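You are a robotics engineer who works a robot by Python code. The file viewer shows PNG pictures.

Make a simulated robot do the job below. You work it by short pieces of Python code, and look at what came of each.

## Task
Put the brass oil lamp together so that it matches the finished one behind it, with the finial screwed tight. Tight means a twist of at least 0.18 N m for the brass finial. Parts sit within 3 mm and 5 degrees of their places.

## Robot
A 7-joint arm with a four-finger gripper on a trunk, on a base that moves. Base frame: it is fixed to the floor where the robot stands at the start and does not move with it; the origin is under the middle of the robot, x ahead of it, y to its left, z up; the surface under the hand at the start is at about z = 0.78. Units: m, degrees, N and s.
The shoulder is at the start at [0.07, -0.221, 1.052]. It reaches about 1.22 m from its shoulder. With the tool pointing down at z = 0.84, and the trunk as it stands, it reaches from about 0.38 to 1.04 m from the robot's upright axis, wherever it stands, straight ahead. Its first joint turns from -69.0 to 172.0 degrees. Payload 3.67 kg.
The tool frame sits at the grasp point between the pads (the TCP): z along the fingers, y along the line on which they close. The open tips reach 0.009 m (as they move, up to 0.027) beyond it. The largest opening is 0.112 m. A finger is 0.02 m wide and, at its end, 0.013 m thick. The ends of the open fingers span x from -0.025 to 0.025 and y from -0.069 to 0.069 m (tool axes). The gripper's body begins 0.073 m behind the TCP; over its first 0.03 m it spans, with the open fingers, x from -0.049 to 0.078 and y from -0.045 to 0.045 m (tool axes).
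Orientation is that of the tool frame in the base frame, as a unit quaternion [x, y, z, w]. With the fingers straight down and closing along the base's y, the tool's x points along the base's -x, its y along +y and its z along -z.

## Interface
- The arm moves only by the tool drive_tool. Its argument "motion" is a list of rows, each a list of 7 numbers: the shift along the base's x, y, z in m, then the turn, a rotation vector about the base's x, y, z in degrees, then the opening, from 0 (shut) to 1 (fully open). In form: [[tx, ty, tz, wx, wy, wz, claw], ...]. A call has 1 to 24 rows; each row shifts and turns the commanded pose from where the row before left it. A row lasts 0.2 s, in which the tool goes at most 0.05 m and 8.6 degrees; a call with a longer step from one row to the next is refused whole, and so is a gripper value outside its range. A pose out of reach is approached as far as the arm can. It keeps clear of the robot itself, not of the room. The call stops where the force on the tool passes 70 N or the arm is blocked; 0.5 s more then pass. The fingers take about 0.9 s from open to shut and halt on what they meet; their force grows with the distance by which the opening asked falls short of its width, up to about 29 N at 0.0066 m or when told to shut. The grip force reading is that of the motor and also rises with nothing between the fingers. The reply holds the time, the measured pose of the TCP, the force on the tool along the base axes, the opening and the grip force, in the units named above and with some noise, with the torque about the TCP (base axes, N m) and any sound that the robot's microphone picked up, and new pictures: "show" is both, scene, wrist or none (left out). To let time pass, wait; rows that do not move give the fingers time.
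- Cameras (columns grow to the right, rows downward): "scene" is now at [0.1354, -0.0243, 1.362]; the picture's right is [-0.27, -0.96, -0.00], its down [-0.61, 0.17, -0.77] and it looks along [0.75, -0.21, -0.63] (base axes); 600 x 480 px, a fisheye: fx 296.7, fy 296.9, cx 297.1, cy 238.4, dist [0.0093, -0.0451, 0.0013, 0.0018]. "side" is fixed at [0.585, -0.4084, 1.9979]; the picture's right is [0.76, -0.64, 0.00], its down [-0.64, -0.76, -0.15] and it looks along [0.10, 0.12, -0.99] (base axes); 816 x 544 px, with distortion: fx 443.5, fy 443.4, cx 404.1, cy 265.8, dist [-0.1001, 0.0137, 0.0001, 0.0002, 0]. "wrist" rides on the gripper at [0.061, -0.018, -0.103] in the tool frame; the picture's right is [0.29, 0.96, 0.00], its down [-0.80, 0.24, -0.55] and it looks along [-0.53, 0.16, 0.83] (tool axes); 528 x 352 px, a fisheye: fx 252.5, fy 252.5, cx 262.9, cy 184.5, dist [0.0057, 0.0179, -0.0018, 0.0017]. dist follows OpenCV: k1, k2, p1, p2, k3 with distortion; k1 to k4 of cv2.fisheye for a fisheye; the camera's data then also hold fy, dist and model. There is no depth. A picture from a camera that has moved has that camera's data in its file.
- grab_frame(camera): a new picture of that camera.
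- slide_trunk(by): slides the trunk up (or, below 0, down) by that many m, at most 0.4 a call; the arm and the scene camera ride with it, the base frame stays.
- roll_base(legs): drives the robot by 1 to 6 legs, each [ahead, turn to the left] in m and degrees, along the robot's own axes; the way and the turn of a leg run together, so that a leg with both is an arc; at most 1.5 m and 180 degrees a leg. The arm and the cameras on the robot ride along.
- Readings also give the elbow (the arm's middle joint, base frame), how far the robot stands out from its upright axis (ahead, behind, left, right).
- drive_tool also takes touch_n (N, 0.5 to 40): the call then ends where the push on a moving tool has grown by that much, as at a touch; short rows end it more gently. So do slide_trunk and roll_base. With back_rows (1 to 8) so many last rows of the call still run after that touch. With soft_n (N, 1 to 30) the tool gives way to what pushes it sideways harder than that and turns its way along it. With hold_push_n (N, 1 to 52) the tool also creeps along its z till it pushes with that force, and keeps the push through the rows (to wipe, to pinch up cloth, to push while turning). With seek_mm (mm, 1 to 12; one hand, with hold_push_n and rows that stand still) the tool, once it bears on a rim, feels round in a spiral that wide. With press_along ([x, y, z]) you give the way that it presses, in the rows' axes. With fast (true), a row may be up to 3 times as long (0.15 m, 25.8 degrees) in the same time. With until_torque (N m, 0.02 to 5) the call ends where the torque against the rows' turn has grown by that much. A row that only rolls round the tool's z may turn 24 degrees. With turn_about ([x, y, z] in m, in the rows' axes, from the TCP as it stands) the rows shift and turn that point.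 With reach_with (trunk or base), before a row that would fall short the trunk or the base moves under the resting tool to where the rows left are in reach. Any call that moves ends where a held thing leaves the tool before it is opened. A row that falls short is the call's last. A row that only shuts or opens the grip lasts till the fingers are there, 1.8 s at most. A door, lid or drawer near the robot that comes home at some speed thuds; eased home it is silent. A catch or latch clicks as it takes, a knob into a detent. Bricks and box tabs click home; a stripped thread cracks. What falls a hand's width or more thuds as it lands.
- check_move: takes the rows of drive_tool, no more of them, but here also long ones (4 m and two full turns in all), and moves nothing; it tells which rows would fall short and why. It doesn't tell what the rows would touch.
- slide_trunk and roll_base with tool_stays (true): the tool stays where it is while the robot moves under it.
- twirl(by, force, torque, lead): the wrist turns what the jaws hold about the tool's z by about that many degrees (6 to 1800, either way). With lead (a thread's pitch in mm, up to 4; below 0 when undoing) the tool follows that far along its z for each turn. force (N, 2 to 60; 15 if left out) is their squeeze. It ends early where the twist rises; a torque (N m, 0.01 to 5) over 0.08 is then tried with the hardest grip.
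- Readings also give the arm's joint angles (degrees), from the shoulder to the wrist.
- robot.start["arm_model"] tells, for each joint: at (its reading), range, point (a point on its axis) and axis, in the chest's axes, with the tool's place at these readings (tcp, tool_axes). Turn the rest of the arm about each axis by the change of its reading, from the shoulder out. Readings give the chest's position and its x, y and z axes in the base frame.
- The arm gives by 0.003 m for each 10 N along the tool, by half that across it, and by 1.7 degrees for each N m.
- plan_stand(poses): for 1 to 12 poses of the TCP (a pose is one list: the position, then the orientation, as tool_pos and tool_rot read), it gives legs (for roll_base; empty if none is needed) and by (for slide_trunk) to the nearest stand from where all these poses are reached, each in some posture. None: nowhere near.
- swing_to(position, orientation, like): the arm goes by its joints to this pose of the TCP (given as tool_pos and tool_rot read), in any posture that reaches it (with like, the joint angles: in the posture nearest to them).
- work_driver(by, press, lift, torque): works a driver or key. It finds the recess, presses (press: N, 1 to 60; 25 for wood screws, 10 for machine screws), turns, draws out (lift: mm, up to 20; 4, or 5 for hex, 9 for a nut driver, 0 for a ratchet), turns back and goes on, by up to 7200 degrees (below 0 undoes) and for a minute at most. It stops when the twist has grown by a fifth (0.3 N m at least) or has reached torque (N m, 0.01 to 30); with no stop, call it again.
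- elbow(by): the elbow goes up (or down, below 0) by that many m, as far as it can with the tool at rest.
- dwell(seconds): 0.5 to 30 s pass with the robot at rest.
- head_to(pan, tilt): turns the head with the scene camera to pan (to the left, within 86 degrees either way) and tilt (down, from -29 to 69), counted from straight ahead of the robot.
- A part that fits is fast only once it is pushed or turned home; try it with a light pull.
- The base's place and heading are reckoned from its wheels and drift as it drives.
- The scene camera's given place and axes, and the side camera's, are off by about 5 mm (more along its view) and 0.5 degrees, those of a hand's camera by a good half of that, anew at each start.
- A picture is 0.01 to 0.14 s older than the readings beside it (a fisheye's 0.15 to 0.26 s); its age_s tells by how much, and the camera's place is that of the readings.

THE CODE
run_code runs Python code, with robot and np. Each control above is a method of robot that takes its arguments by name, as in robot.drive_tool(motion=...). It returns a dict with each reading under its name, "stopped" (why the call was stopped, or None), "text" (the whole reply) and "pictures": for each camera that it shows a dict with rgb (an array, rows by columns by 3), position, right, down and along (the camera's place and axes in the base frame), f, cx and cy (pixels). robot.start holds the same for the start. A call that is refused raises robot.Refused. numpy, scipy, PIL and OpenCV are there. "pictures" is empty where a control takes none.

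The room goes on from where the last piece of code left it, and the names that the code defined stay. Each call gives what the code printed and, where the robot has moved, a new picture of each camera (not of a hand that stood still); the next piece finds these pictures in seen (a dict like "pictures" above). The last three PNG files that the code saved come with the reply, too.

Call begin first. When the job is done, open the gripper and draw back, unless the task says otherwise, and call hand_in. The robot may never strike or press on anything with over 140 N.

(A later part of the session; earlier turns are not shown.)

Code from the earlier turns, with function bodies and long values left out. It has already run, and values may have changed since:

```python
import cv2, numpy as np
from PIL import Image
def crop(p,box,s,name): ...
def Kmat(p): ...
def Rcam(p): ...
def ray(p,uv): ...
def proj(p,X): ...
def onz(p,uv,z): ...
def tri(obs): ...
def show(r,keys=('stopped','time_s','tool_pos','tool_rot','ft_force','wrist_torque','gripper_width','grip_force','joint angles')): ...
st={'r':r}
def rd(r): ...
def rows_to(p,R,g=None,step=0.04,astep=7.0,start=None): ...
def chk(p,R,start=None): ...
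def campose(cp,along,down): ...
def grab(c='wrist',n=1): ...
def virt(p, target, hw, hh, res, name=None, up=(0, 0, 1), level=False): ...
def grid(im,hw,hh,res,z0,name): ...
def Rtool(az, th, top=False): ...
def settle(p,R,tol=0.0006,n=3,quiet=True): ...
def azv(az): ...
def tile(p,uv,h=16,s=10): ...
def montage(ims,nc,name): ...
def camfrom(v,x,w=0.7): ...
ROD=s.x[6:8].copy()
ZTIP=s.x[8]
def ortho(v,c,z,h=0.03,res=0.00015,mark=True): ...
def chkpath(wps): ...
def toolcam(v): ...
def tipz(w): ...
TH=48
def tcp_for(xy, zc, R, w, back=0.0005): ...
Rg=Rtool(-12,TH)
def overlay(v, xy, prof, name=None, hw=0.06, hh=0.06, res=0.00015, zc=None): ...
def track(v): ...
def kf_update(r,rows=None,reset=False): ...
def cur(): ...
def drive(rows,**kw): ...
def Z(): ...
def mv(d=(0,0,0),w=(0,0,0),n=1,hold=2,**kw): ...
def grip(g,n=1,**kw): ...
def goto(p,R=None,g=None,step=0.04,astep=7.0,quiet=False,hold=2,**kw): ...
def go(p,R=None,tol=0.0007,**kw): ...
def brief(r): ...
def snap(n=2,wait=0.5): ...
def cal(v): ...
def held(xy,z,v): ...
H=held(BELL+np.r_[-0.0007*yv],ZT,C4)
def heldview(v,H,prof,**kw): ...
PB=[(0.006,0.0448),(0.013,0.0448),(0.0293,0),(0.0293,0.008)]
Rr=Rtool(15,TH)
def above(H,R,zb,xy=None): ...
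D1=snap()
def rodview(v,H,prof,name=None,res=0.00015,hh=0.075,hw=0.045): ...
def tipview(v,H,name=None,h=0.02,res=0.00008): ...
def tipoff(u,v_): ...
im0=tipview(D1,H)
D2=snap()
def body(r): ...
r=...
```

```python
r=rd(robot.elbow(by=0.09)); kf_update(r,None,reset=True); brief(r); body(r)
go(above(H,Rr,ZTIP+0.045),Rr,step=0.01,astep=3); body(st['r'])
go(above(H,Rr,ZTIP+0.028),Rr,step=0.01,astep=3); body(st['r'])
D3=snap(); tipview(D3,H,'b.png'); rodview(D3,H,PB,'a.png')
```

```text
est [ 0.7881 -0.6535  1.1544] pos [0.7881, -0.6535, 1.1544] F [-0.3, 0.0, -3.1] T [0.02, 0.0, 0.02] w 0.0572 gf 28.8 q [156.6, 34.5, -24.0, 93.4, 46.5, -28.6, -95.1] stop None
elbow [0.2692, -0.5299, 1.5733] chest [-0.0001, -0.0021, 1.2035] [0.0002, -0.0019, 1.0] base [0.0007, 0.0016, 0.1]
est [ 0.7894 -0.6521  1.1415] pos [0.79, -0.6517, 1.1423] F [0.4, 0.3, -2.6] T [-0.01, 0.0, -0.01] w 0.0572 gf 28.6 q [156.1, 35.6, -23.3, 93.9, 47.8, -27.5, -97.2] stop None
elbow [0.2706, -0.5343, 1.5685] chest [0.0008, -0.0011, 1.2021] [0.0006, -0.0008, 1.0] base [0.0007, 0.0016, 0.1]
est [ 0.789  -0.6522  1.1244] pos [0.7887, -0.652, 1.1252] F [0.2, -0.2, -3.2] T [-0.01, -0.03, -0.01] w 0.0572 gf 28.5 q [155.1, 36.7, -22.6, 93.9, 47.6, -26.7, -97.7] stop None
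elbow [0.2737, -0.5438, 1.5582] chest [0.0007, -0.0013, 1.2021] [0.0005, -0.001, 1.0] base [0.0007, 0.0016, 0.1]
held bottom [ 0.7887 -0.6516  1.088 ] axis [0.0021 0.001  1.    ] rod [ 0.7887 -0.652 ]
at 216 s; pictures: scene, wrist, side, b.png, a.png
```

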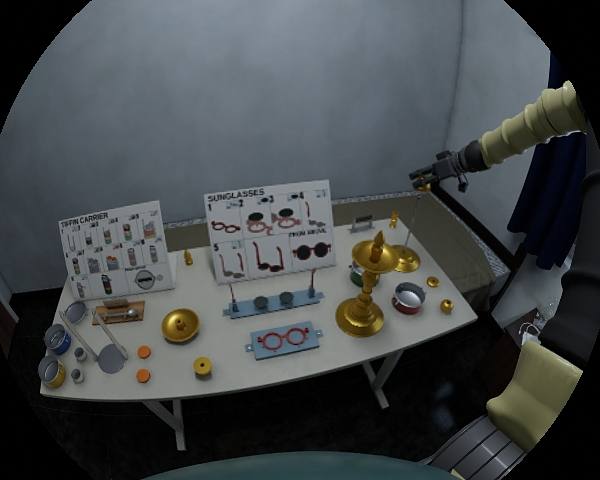

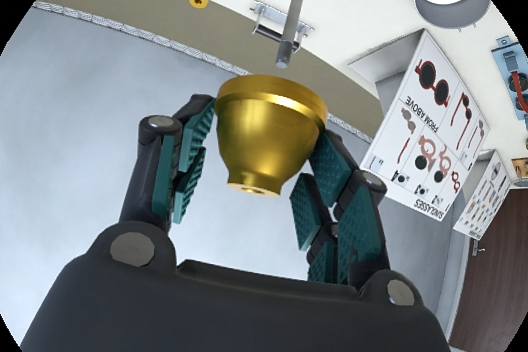

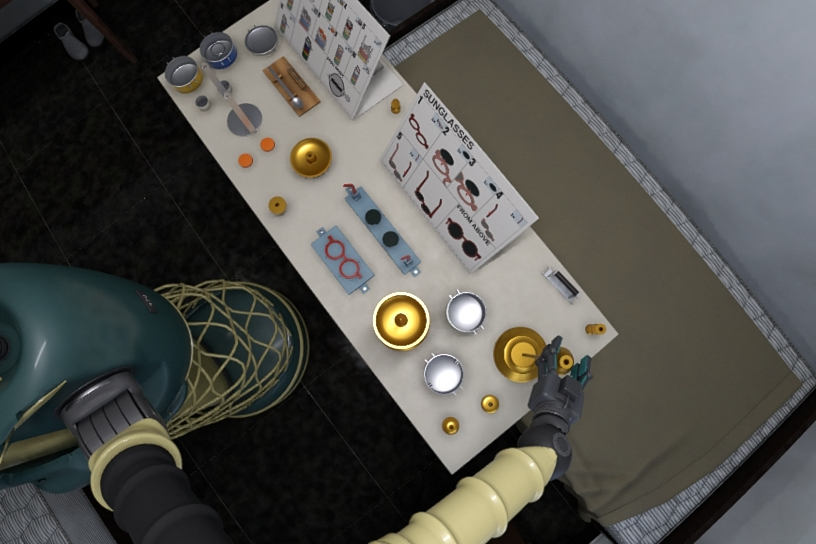

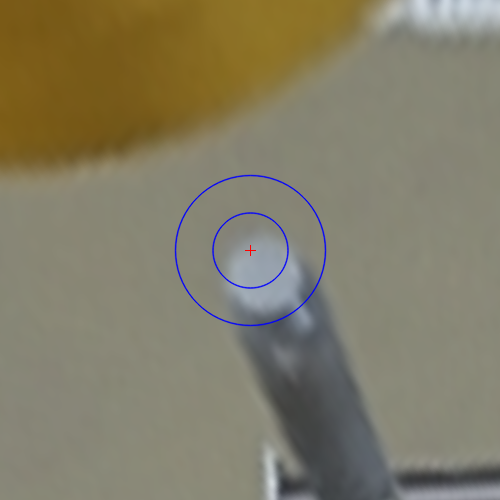

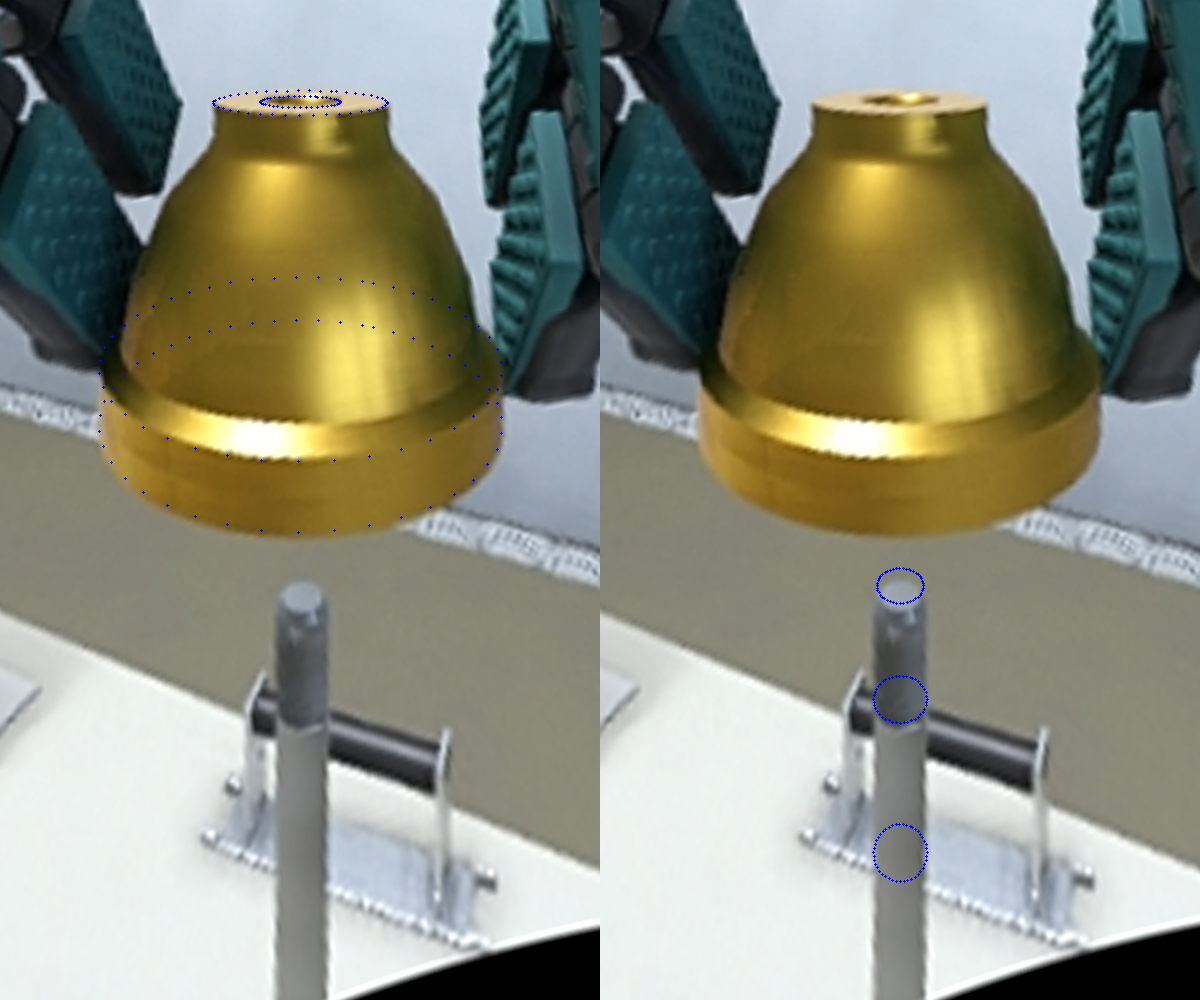

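```python
r=rd(robot.elbow(by=0.05)); kf_update(r,None); brief(r); body(r)
go(above(H,Rr,ZTIP+0.038),Rr,step=0.01,astep=3)
go(above(H,Rr,ZTIP+0.027,ROD+[-0.0006,-0.0005]),Rr,step=0.005,astep=3); body(st['r'])
D3=snap(); tipview(D3,H,'b.png')
```

```text
est [ 0.7891 -0.652   1.1247] pos [0.7892, -0.6515, 1.1261] F [0.5, -0.2, -2.9] T [-0.01, 0.01, 0.02] w 0.0572 gf 28.8 q [151.6, 30.4, -27.7, 94.0, 61.8, -32.8, -106.6] stop None
elbow [0.3059, -0.4997, 1.5755] chest [0.0004, -0.0016, 1.2025] [0.0003, -0.0013, 1.0] base [0.0007, 0.0016, 0.1]
est [ 0.7891 -0.6521  1.1344] pos [0.789, -0.6518, 1.1355] F [0.0, -0.1, -1.8] T [0.0, 0.02, -0.02] w 0.0572 gf 28.4 q [152.4, 30.1, -27.8, 94.2, 61.8, -32.4, -106.1] stop None
est [ 0.7886 -0.6524  1.123 ] pos [0.7888, -0.6509, 1.122] F [-0.7, 0.6, -2.9] T [-0.01, 0.02, 0.0] w 0.0572 gf 28.6 q [151.7, 30.6, -27.6, 94.4, 63.1, -32.1, -107.9] stop None
elbow [0.3063, -0.5021, 1.572] chest [0.0006, -0.0012, 1.2024] [0.0005, -0.0009, 1.0] base [0.0007, 0.0016, 0.1]
at 220 s; pictures: scene, wrist, side, b.png
```

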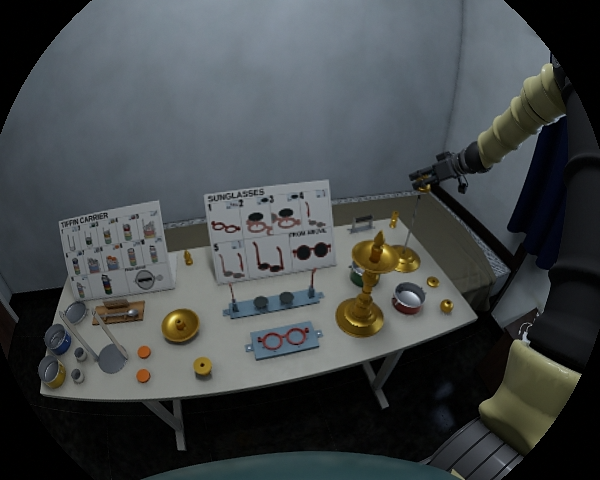

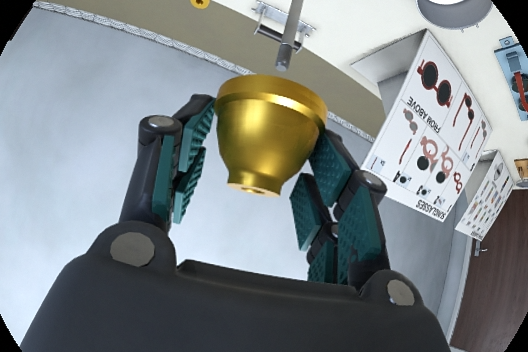

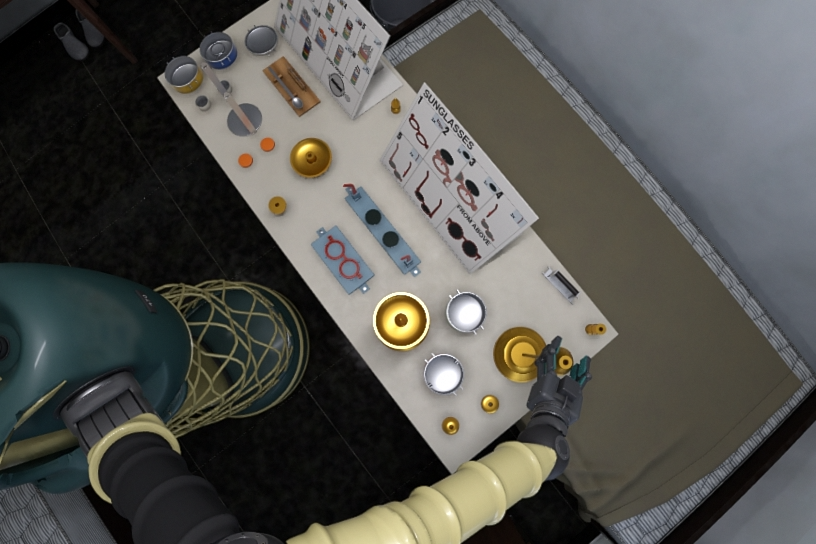

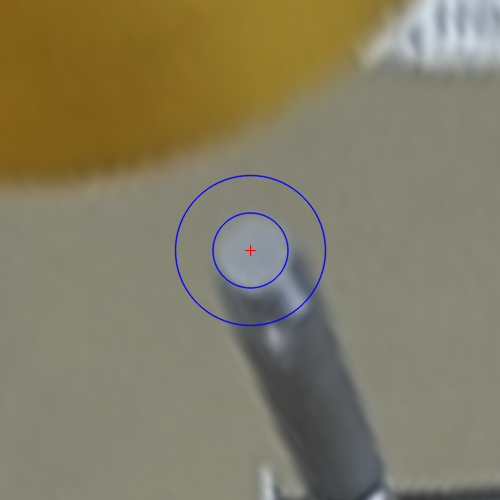

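```python
def down(dz,step=0.003,touch=3.0,dxy=(0,0)):
    n=int(np.ceil(dz/step))
    r=drive([[dxy[0]/n,dxy[1]/n,-dz/n,0,0,0,float(st['g'])]]*n,touch_n=touch)
    if r['early']: print('STOP:',r['text'].splitlines()[-1])
    return r
def force(t=0.6):
    r=rd(robot.dwell(seconds=t)); return np.array(r.get('mean force',r['ft_force']))
print(force())
r=down(0.02); r=down(0.022,step=0.002) if not r['early'] else r
print(force()); brief(st['r'])
if not r['early']:
    r=down(0.04); print(force()); brief(st['r'])
D4=snap(); rodview(D4,H,PB,'a.png',hh=0.09)
```

```text
[-0.18  0.01 -2.99]
[ 0.36  0.05 -2.86]
est [ 0.7887 -0.6523  1.0807] pos [0.7888, -0.6513, 1.0802] F [0.3, -0.7, -2.5] T [-0.01, -0.01, -0.03] w 0.0572 gf 29.3 q [150.0, 34.6, -24.7, 94.9, 63.8, -28.6, -112.0] stop None
STOP: stopped in row 3: the force on the tool changed by as much as was asked; the commanded pose now lies on the row's line, as far along as the tool got
[ 0.15  0.08 -3.02]
est [ 0.7887 -0.6508  1.0795] pos [0.7887, -0.6509, 1.0794] F [-0.5, 0.0, -2.6] T [-0.04, 0.02, -0.01] w 0.0572 gf 29.1 q [150.0, 34.8, -24.5, 94.9, 63.8, -28.3, -112.2] stop None
held bottom [ 0.7888 -0.6506  1.0433] axis [-0.0059  0.0038  1.    ] rod [ 0.7887 -0.652 ]
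at 228 s; pictures: scene, wrist, side, a.png
```

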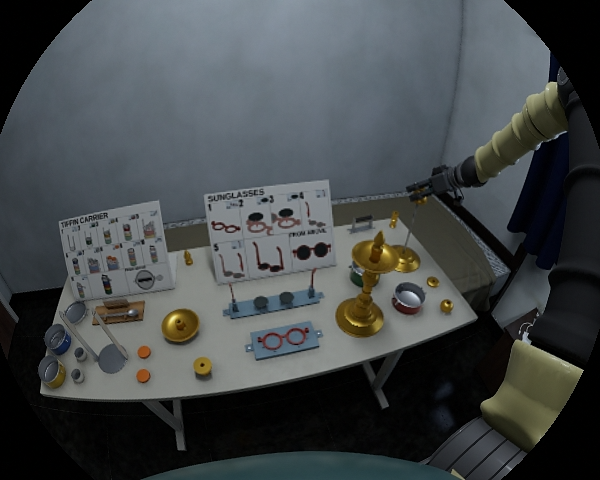

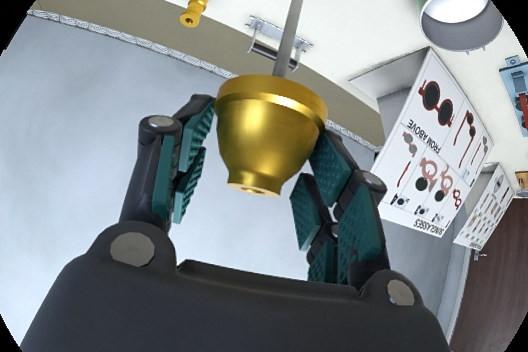

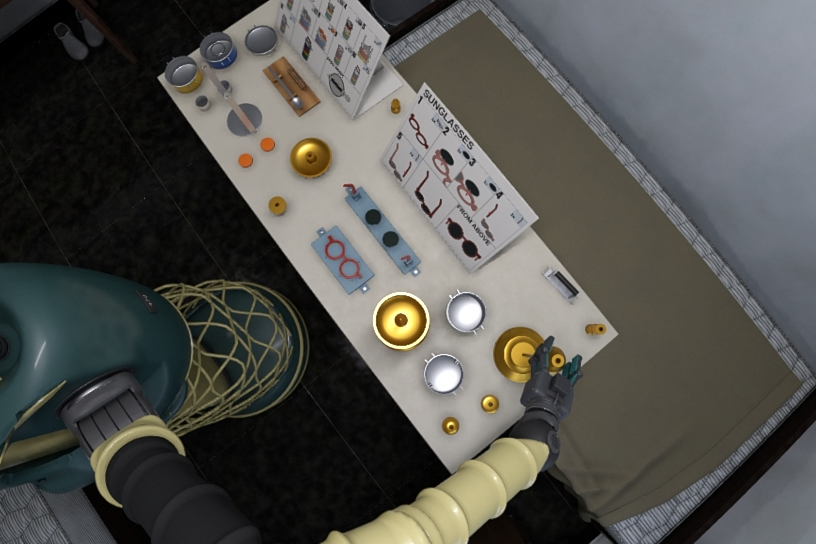

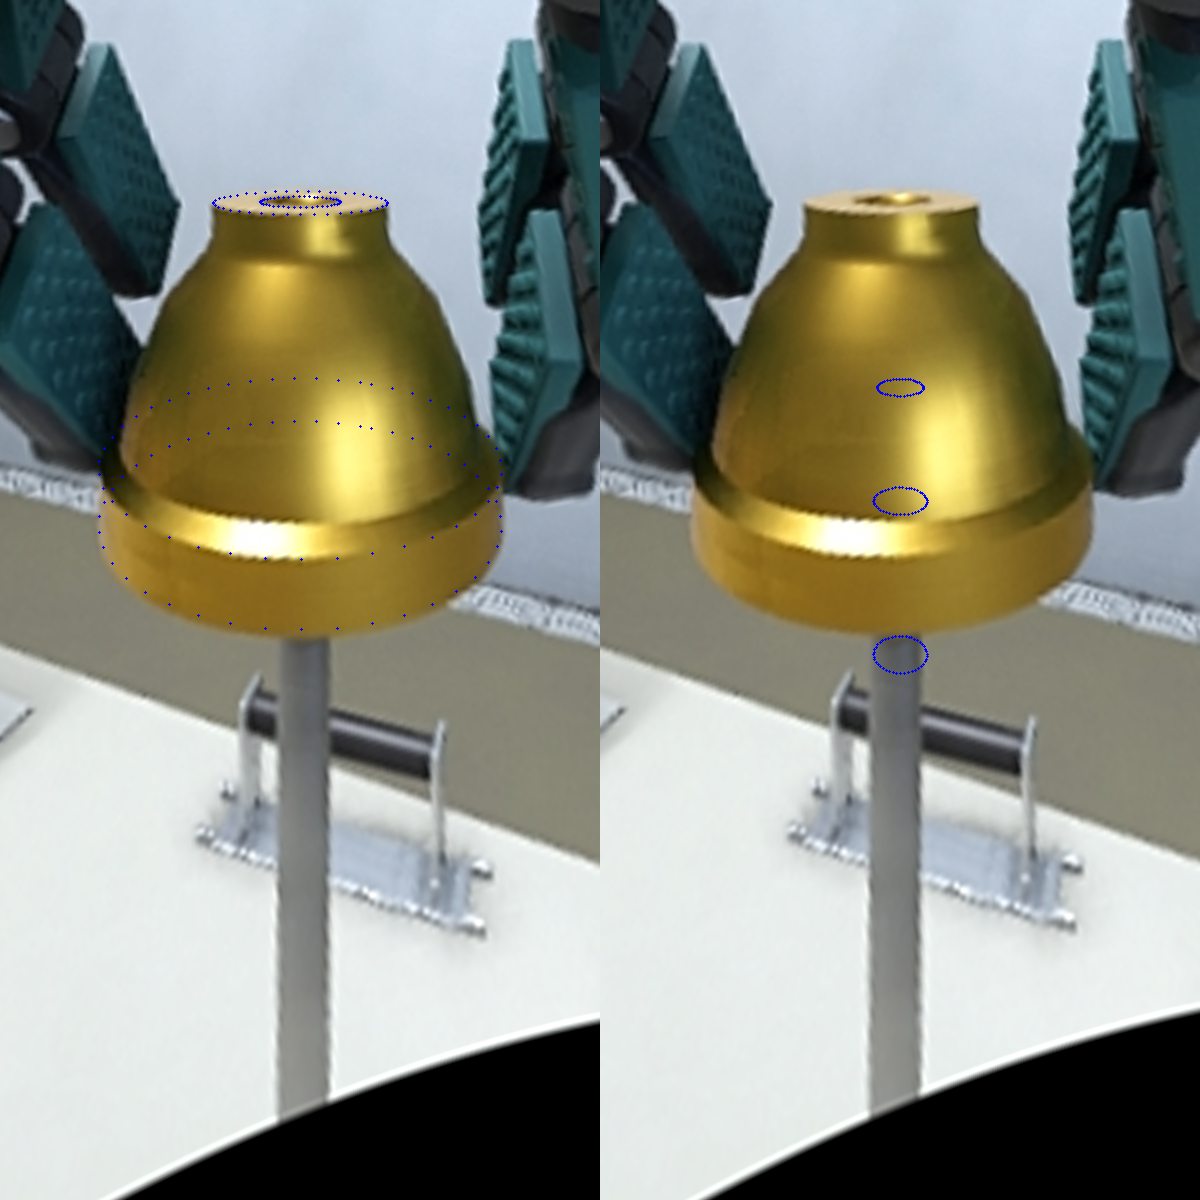

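```python
r=down(0.012,step=0.001,touch=3.0); print(force()); brief(st['r'])
if not r['early']:
    r=down(0.03,step=0.002); print(force()); brief(st['r'])
D4=snap(); rodview(D4,H,PB,'a.png',hh=0.09); body(st['r'])
```

```text
[ 0.21  0.01 -3.15]
est [ 0.7887 -0.6514  1.0672] pos [0.7887, -0.652, 1.0668] F [0.3, 0.4, -3.4] T [-0.02, -0.01, -0.01] w 0.0572 gf 29.1 q [149.4, 36.0, -23.6, 94.9, 63.9, -27.3, -113.3] stop None
[-0.29  0.13 -3.19]
est [ 0.7888 -0.6518  1.0365] pos [0.7891, -0.6523, 1.0355] F [0.0, -1.1, -3.3] T [-0.04, 0.02, 0.01] w 0.0572 gf 29.5 q [147.5, 38.4, -21.8, 94.8, 65.8, -25.6, -117.1] stop None
held bottom [ 0.789  -0.6515  1.0005] axis [-0.0063  0.0033  1.    ] rod [ 0.7887 -0.652 ]
elbow [0.3136, -0.5553, 1.523] chest [0.0007, -0.0013, 1.2024] [0.0005, -0.001, 1.0] base [0.0007, 0.0016, 0.1]
at 236 s; pictures: scene, wrist, side, a.png
```

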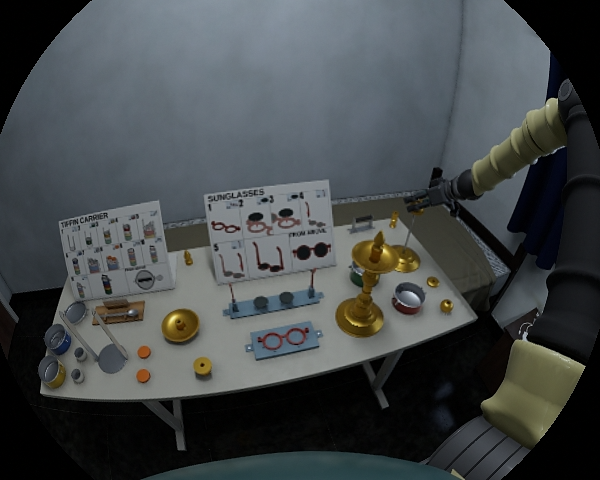

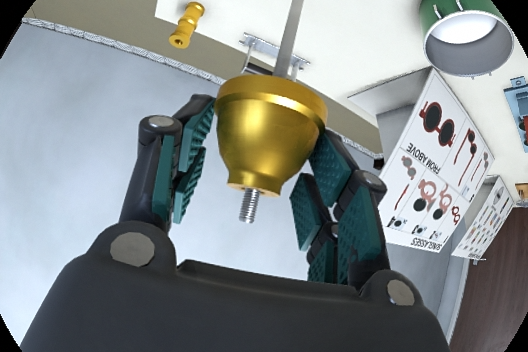

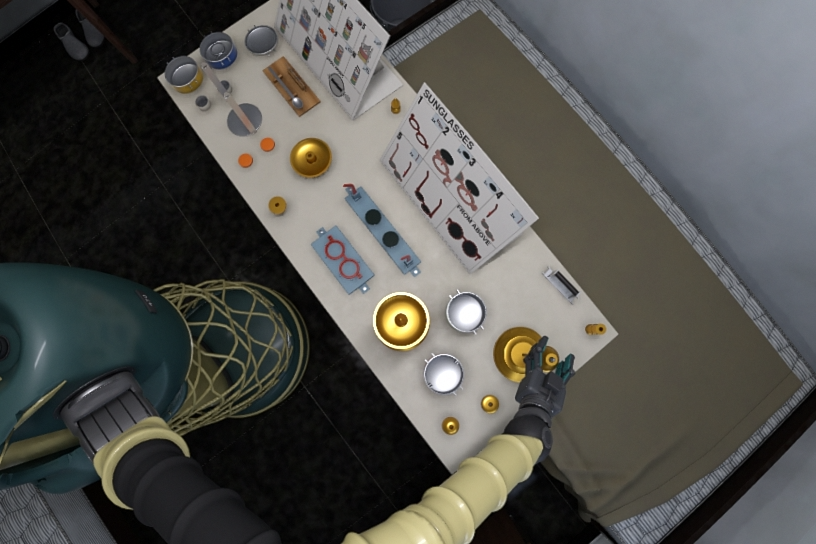

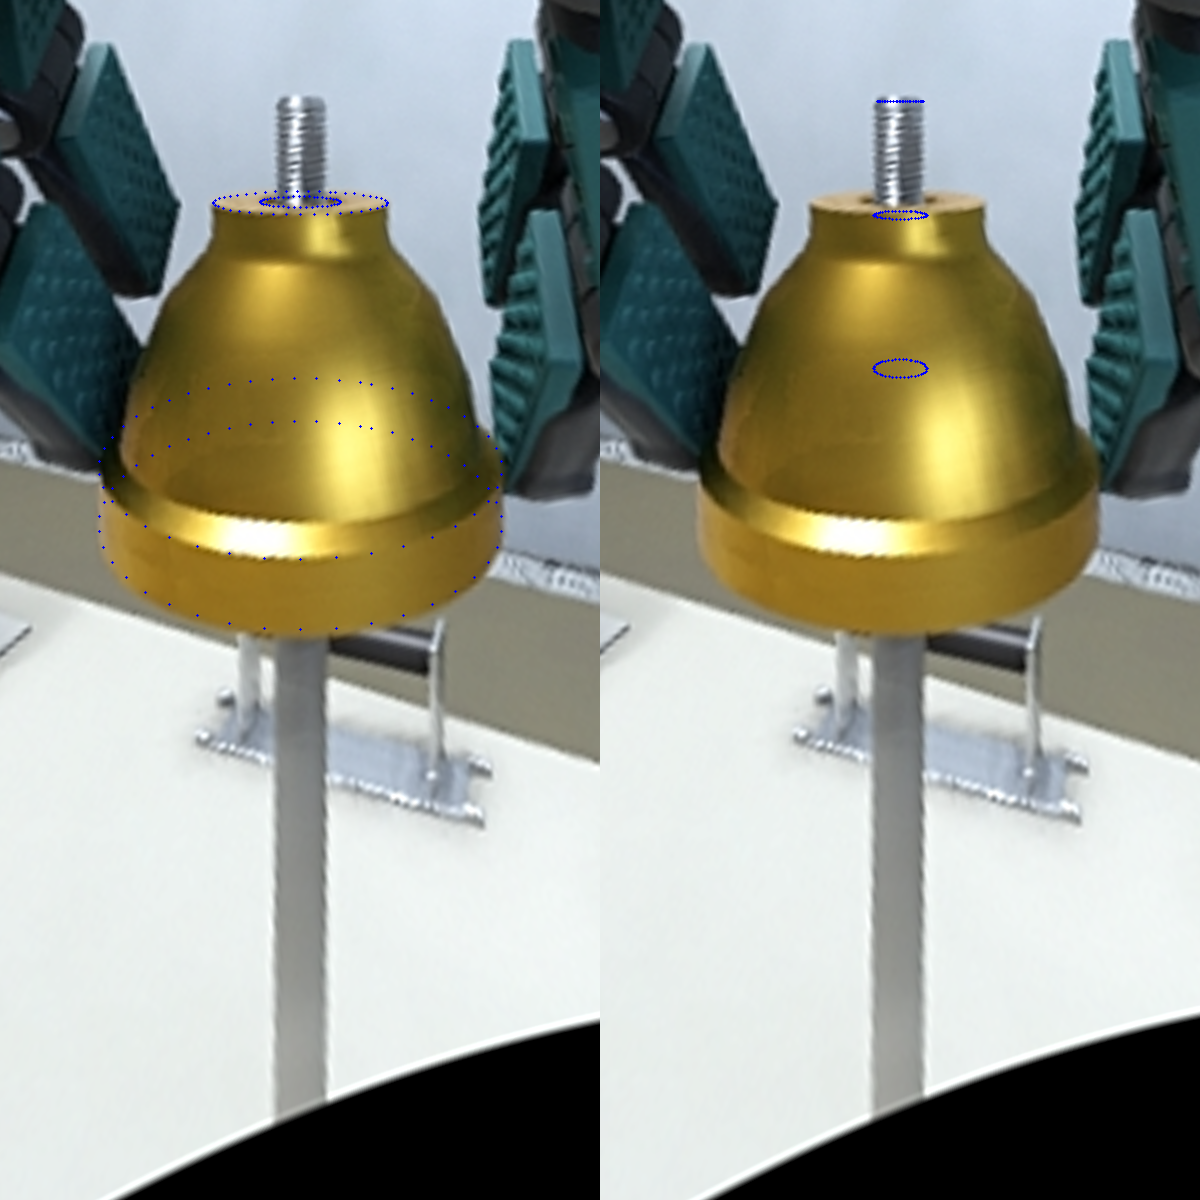

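```python
def bottom(H):
    p,R=cur(); return p+R.apply(H['p'])
def slide(H,zb,W,step=0.002,chunk=0.03,touch=3.5):
    k=0
    while bottom(H)[2]-zb>0.0008:
        dz=min(chunk,bottom(H)[2]-zb)
        r=down(dz,step=step,touch=touch); F=force()
        print('  b',bottom(H),'F',F,'lean',st['r']['chest position'][1],'w',st['r']['gripper_width'])
        if F[2]>-W+1.5: print('bears'); return False
        if np.hypot(*F[:2])>0.9:
            d=F[:2]/np.hypot(*F[:2])*0.001; mv((d[0],d[1],0)); print('  shifted',d,force())
        if r['early']:
            k+=1
            if k>3: return False
    return True
slide(H,0.88,3.1)
D5=snap(); rodview(D5,H,PB,'a.png',hh=0.09); body(st['r'])
```

```text
b [ 0.7886 -0.6518  0.9706] F [-0.05 -0.31 -3.31] lean -0.0013 w 0.0572
STOP: stopped in row 15: the force on the tool changed by as much as was asked; the commanded pose now lies on the row's line, as far along as the tool got
  b [ 0.7893 -0.6518  0.9439] F [ 1.56  1.95 -3.18] lean -0.0012 w 0.0572
  shifted [0.0006 0.0008] [-0.14 -0.05 -3.03]
  b [ 0.7896 -0.6515  0.9134] F [ 0.09 -0.26 -3.1 ] lean -0.0014 w 0.0572
STOP: stopped in row 5: the force on the tool changed by as much as was asked; the commanded pose now lies on the row's line, as far along as the tool got
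  b [ 0.7884 -0.6509  0.9077] F [ 0.47 -1.56 -2.85] lean -0.0015 w 0.0572
  shifted [ 0.0003 -0.001 ] [-0.24  0.18 -2.87]
STOP: stopped in row 3: the force on the tool changed by as much as was asked; the commanded pose now lies on the row's line, as far along as the tool got
  b [ 0.7896 -0.651   0.9055] F [ 0.04  0.05 -3.36] lean -0.0014 w 0.0572
STOP: stopped in row 3: the force on the tool changed by as much as was asked; the commanded pose now lies on the row's line, as far along as the tool got
  b [ 0.7901 -0.6516  0.9024] F [ 0.02 -0.14 -3.04] lean -0.0014 w 0.0572
held bottom [ 0.7903 -0.6517  0.9021] axis [-0.0061  0.0045  1.    ] rod [ 0.7887 -0.652 ]
elbow [0.3091, -0.6193, 1.4384] chest [0.0007, -0.0014, 1.2024] [0.0005, -0.0011, 1.0] base [0.0007, 0.0016, 0.1]
at 257 s; pictures: scene, wrist, side, a.png
```

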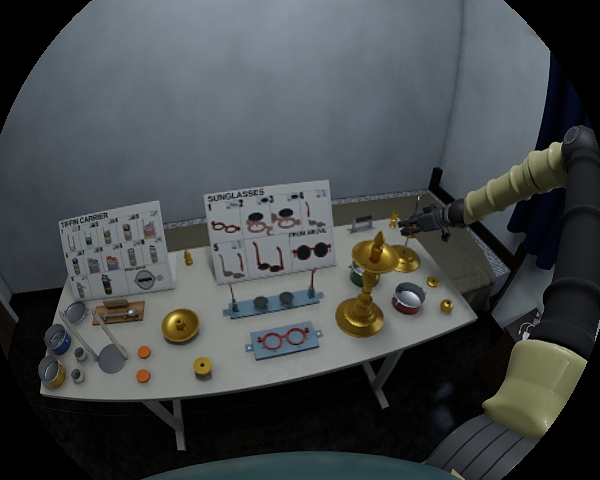

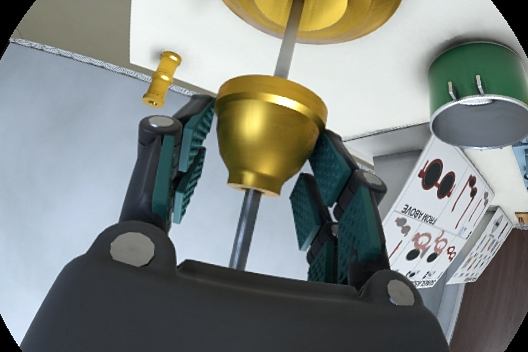

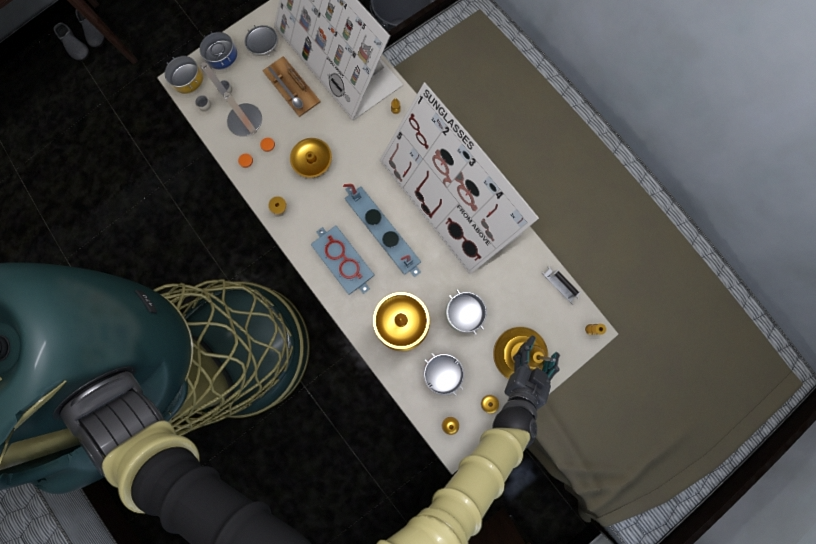

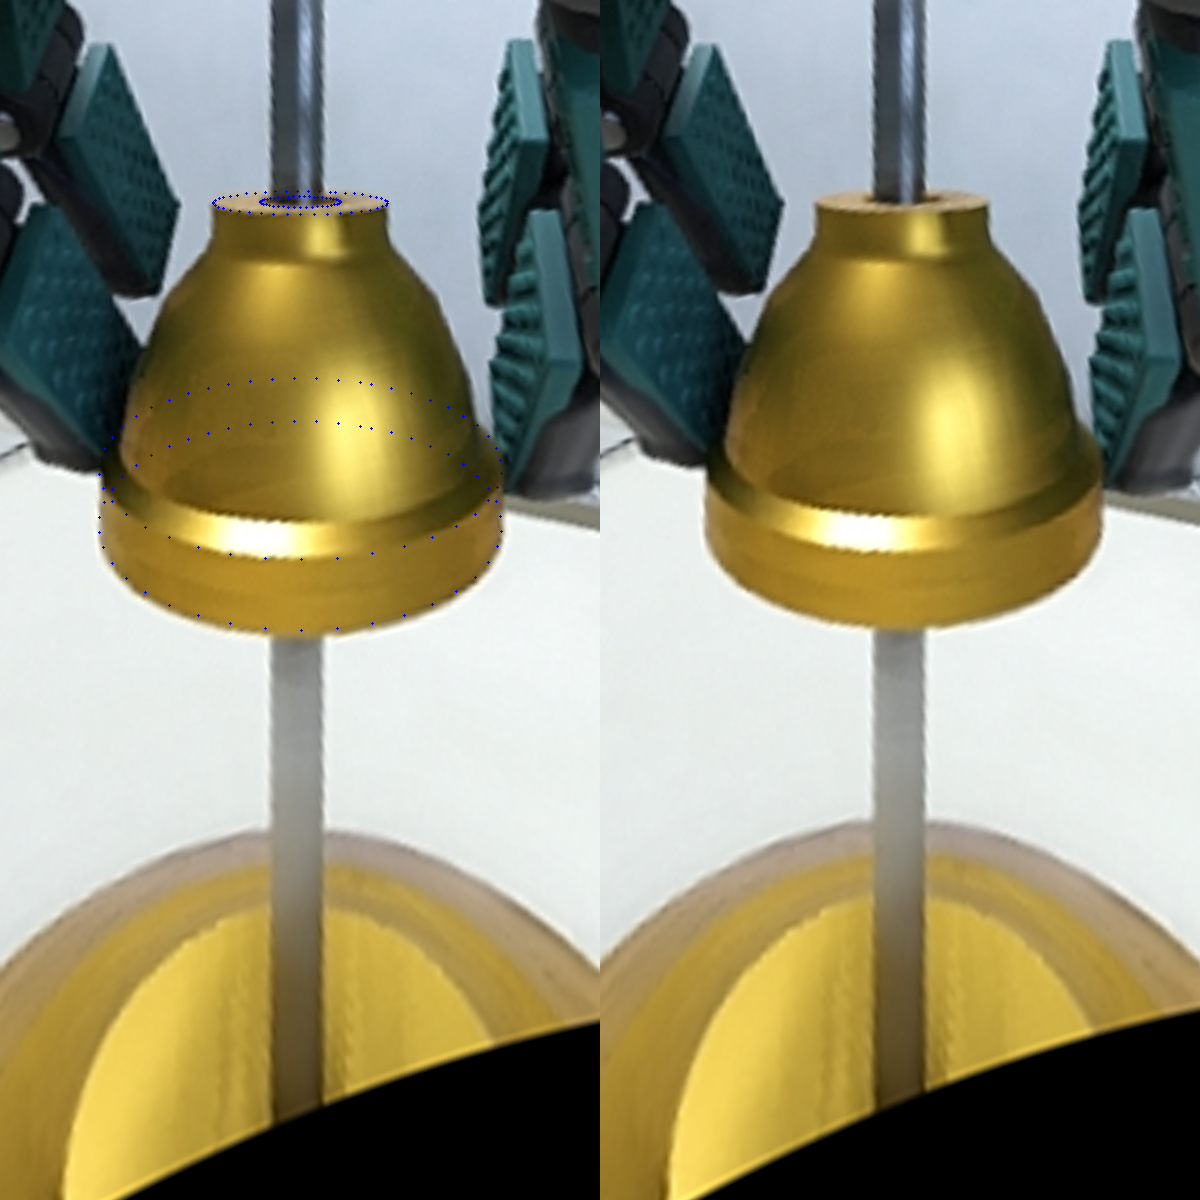

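```python
slide(H,0.82,3.1,step=0.0015,touch=5)
D5=snap(); rodview(D5,H,PB,'a.png',hh=0.06); body(st['r'])
```

```text
b [ 0.7902 -0.6517  0.8728] F [-0.22 -0.11 -3.06] lean -0.0014 w 0.0572
  b [ 0.7895 -0.652   0.8423] F [ 0.4   0.22 -2.72] lean -0.0027 w 0.0572
  b [ 0.7898 -0.652   0.8198] F [-0.18 -0.56 -3.23] lean -0.0028 w 0.0572
held bottom [ 0.79   -0.652   0.8197] axis [-0.0067  0.004   1.    ] rod [ 0.7887 -0.652 ]
elbow [0.3113, -0.6546, 1.3634] chest [0.0002, -0.0027, 1.2027] [0.0005, -0.0011, 1.0] base [0.0007, 0.0016, 0.1]
at 272 s; pictures: scene, wrist, side, a.png
```

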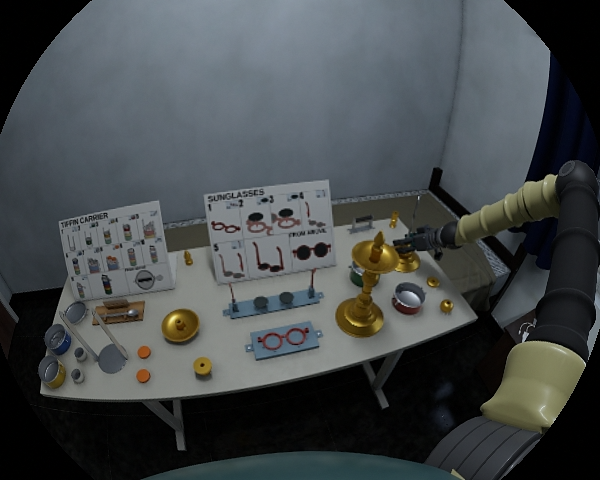

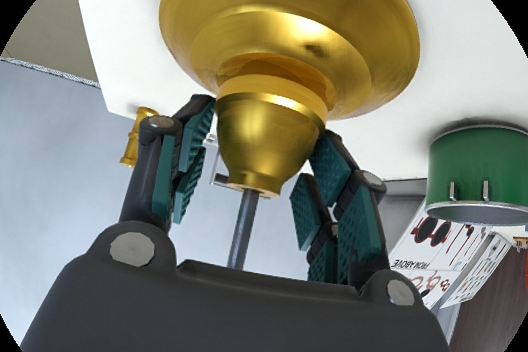

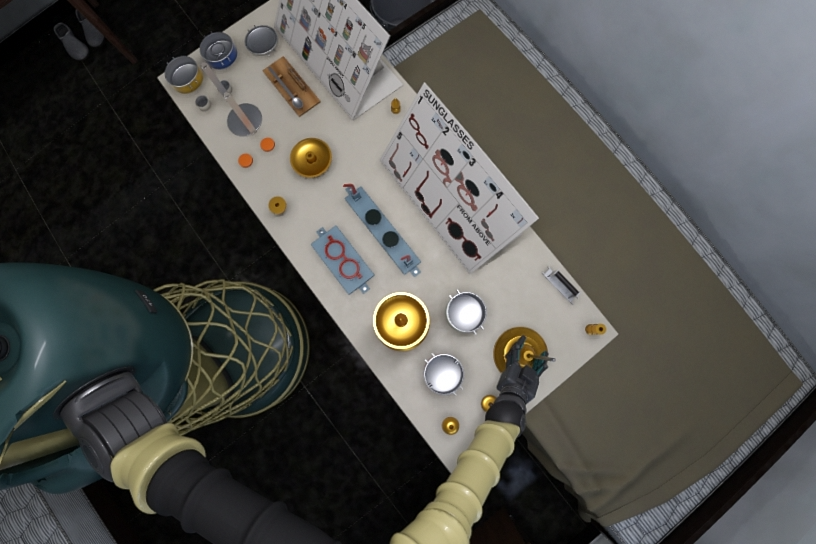

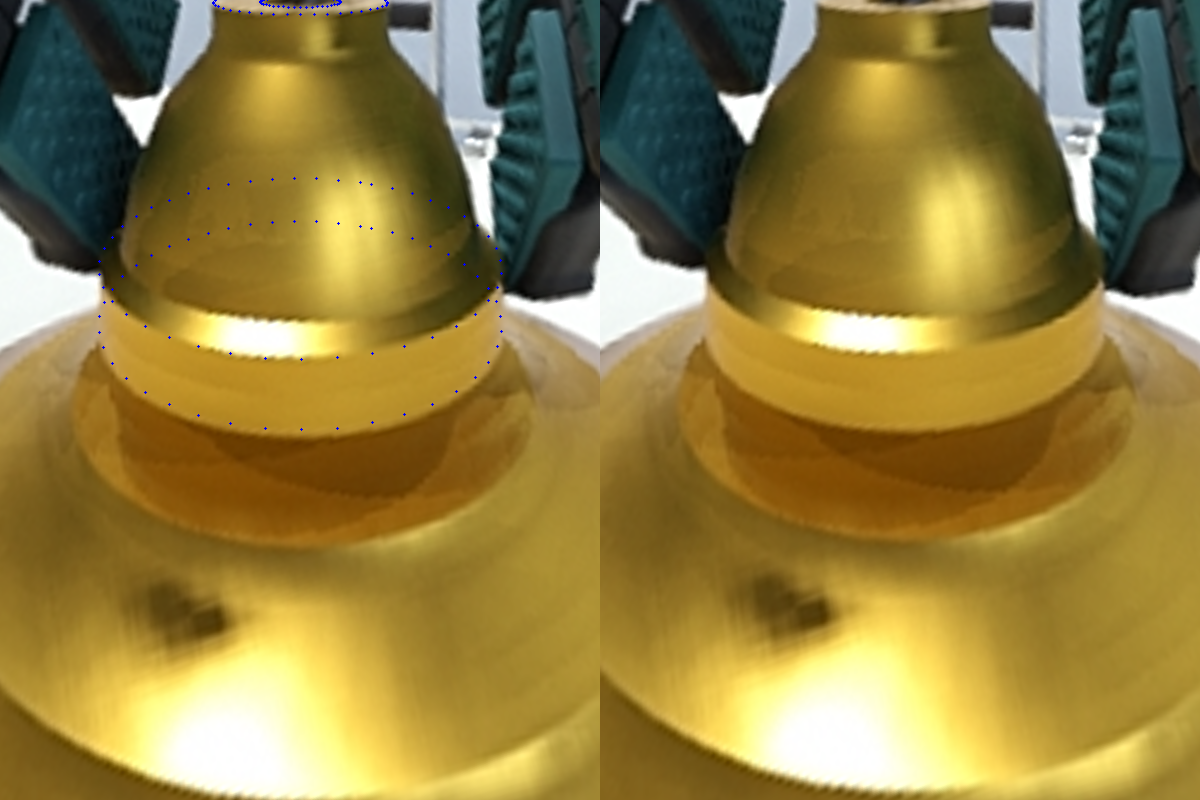

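```python
r=down(0.016,step=0.0008,touch=4); F=force(); print(bottom(H),F)
if r['early'] and F[2]>-2:
    grip(0.56,2); print(force()); grip(0.72,2); brief(st['r'])
D6=snap(); rodview(D6,H,PB,'a.png',hh=0.07)
```

```text
STOP: stopped in row 16: the force on the tool changed by as much as was asked; the commanded pose now lies on the row's line, as far along as the tool got
[ 0.7898 -0.6524  0.8116] [ 0.03  0.27 -2.77]
held bottom [ 0.7901 -0.652   0.8114] axis [-0.006   0.0038  1.    ] rod [ 0.7887 -0.652 ]
at 276 s; pictures: scene, wrist, side, a.png
```

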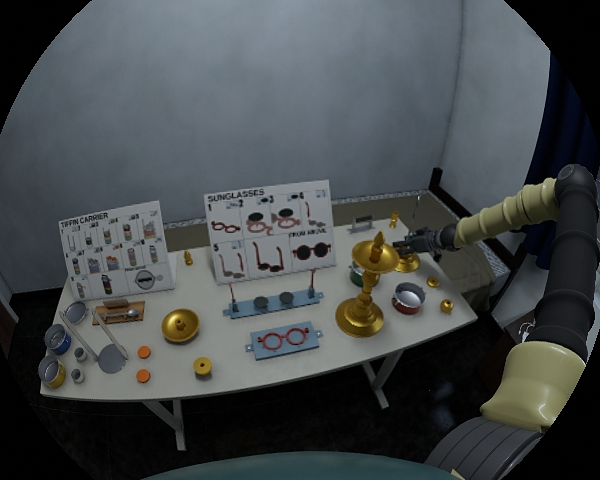

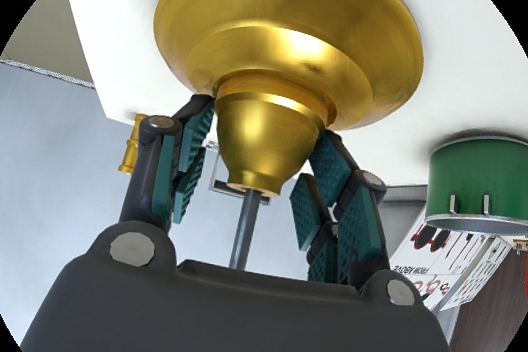

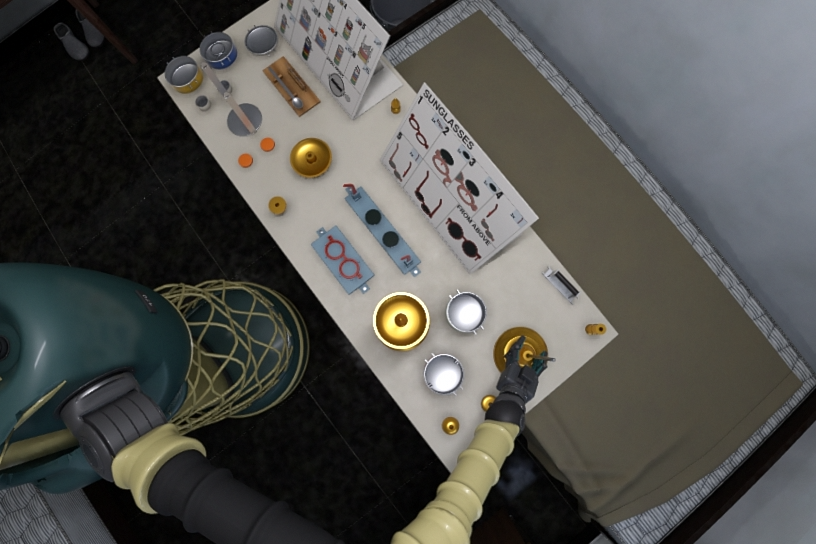

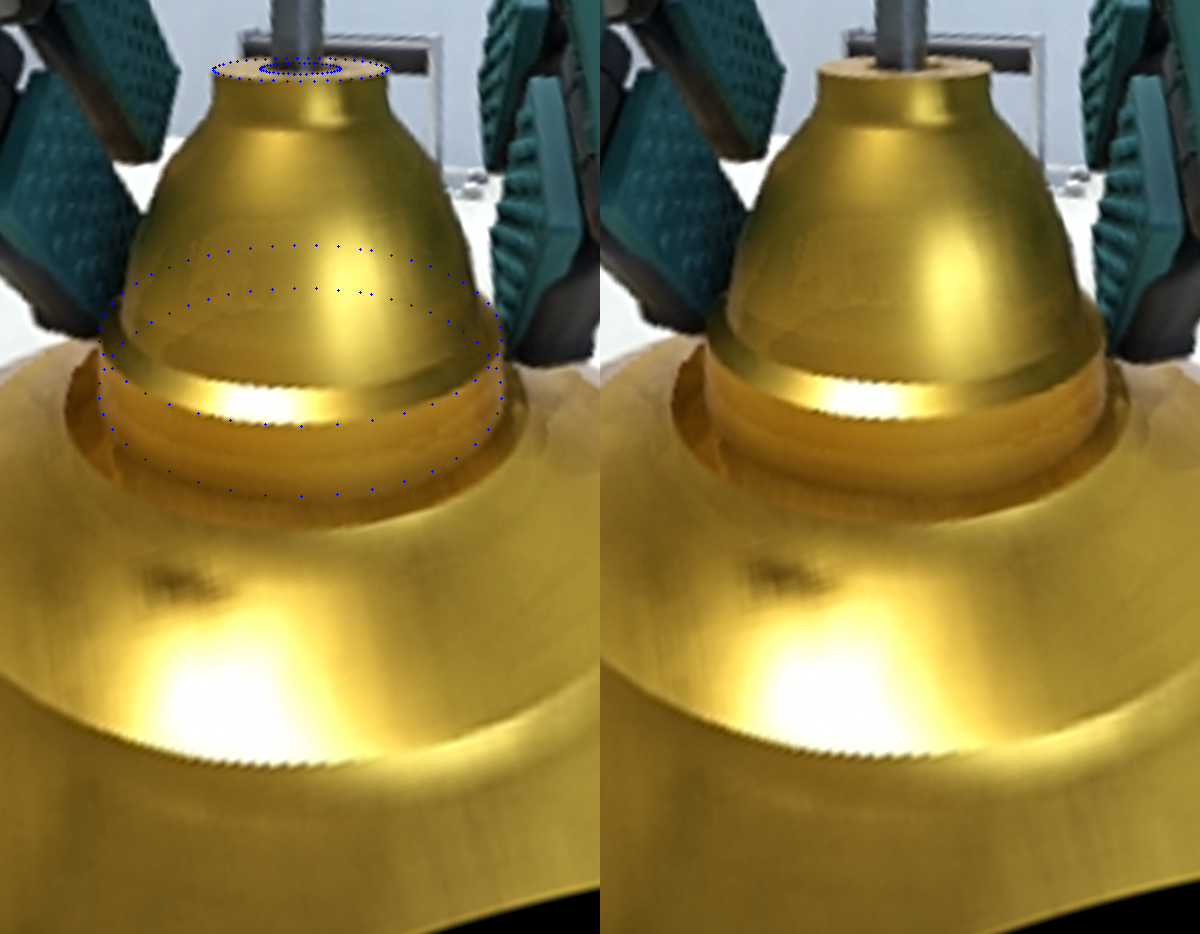

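```python
def seat(W,maxn=5):
    for i in range(maxn):
        F=force()
        if F[2]>-W+max(1.2,0.6*W): break
        mv((0,0,-0.0005))
    else: F=force()
    print('seat',bottom(H),F); return F
F=seat(3.1)
if F[2]>-1.5:
    grip(0.56,2); print(force()); grip(0.72,2); brief(st['r'])
    p,R=cur(); back=-np.r_[azv(15),0]
    goto(p+[0,0,0.02],R,step=0.005)
    goto(p+back*0.07+[0,0,0.05],R,step=0.01)
    D7=snap(); overlay(D7,ROD,[(0.0293,0.811),(0.013,0.856)],'a.png',hw=0.09,hh=0.07,res=0.00018)
```

```text
seat [ 0.7898 -0.6524  0.8111] [ 0.87 -0.49 -0.95]
[ 0.12 -0.27  0.23]
est [ 0.7898 -0.6528  0.8465] pos [0.7887, -0.653, 0.8465] F [1.1, 0.0, 0.2] T [-0.02, 0.0, 0.0] w 0.0809 gf 0.1 q [129.4, 56.6, -1.0, 89.6, 68.9, -14.5, -136.1] stop None
est [ 0.7899 -0.6528  0.8662] pos [0.79, -0.653, 0.8654] F [-0.2, -0.3, -0.1] T [-0.03, 0.01, -0.01] w 0.0809 gf 0.2 q [132.1, 55.2, -3.5, 90.4, 67.8, -15.0, -133.7] stop None
est [ 0.7221 -0.6711  0.8966] pos [0.7218, -0.6716, 0.897] F [-0.3, 0.1, -0.2] T [0.02, 0.0, 0.01] w 0.0809 gf 0.0 q [145.9, 57.4, -16.2, 97.8, 66.4, -15.8, -135.8] stop None
at 286 s; pictures: scene, wrist, side, a.png
```

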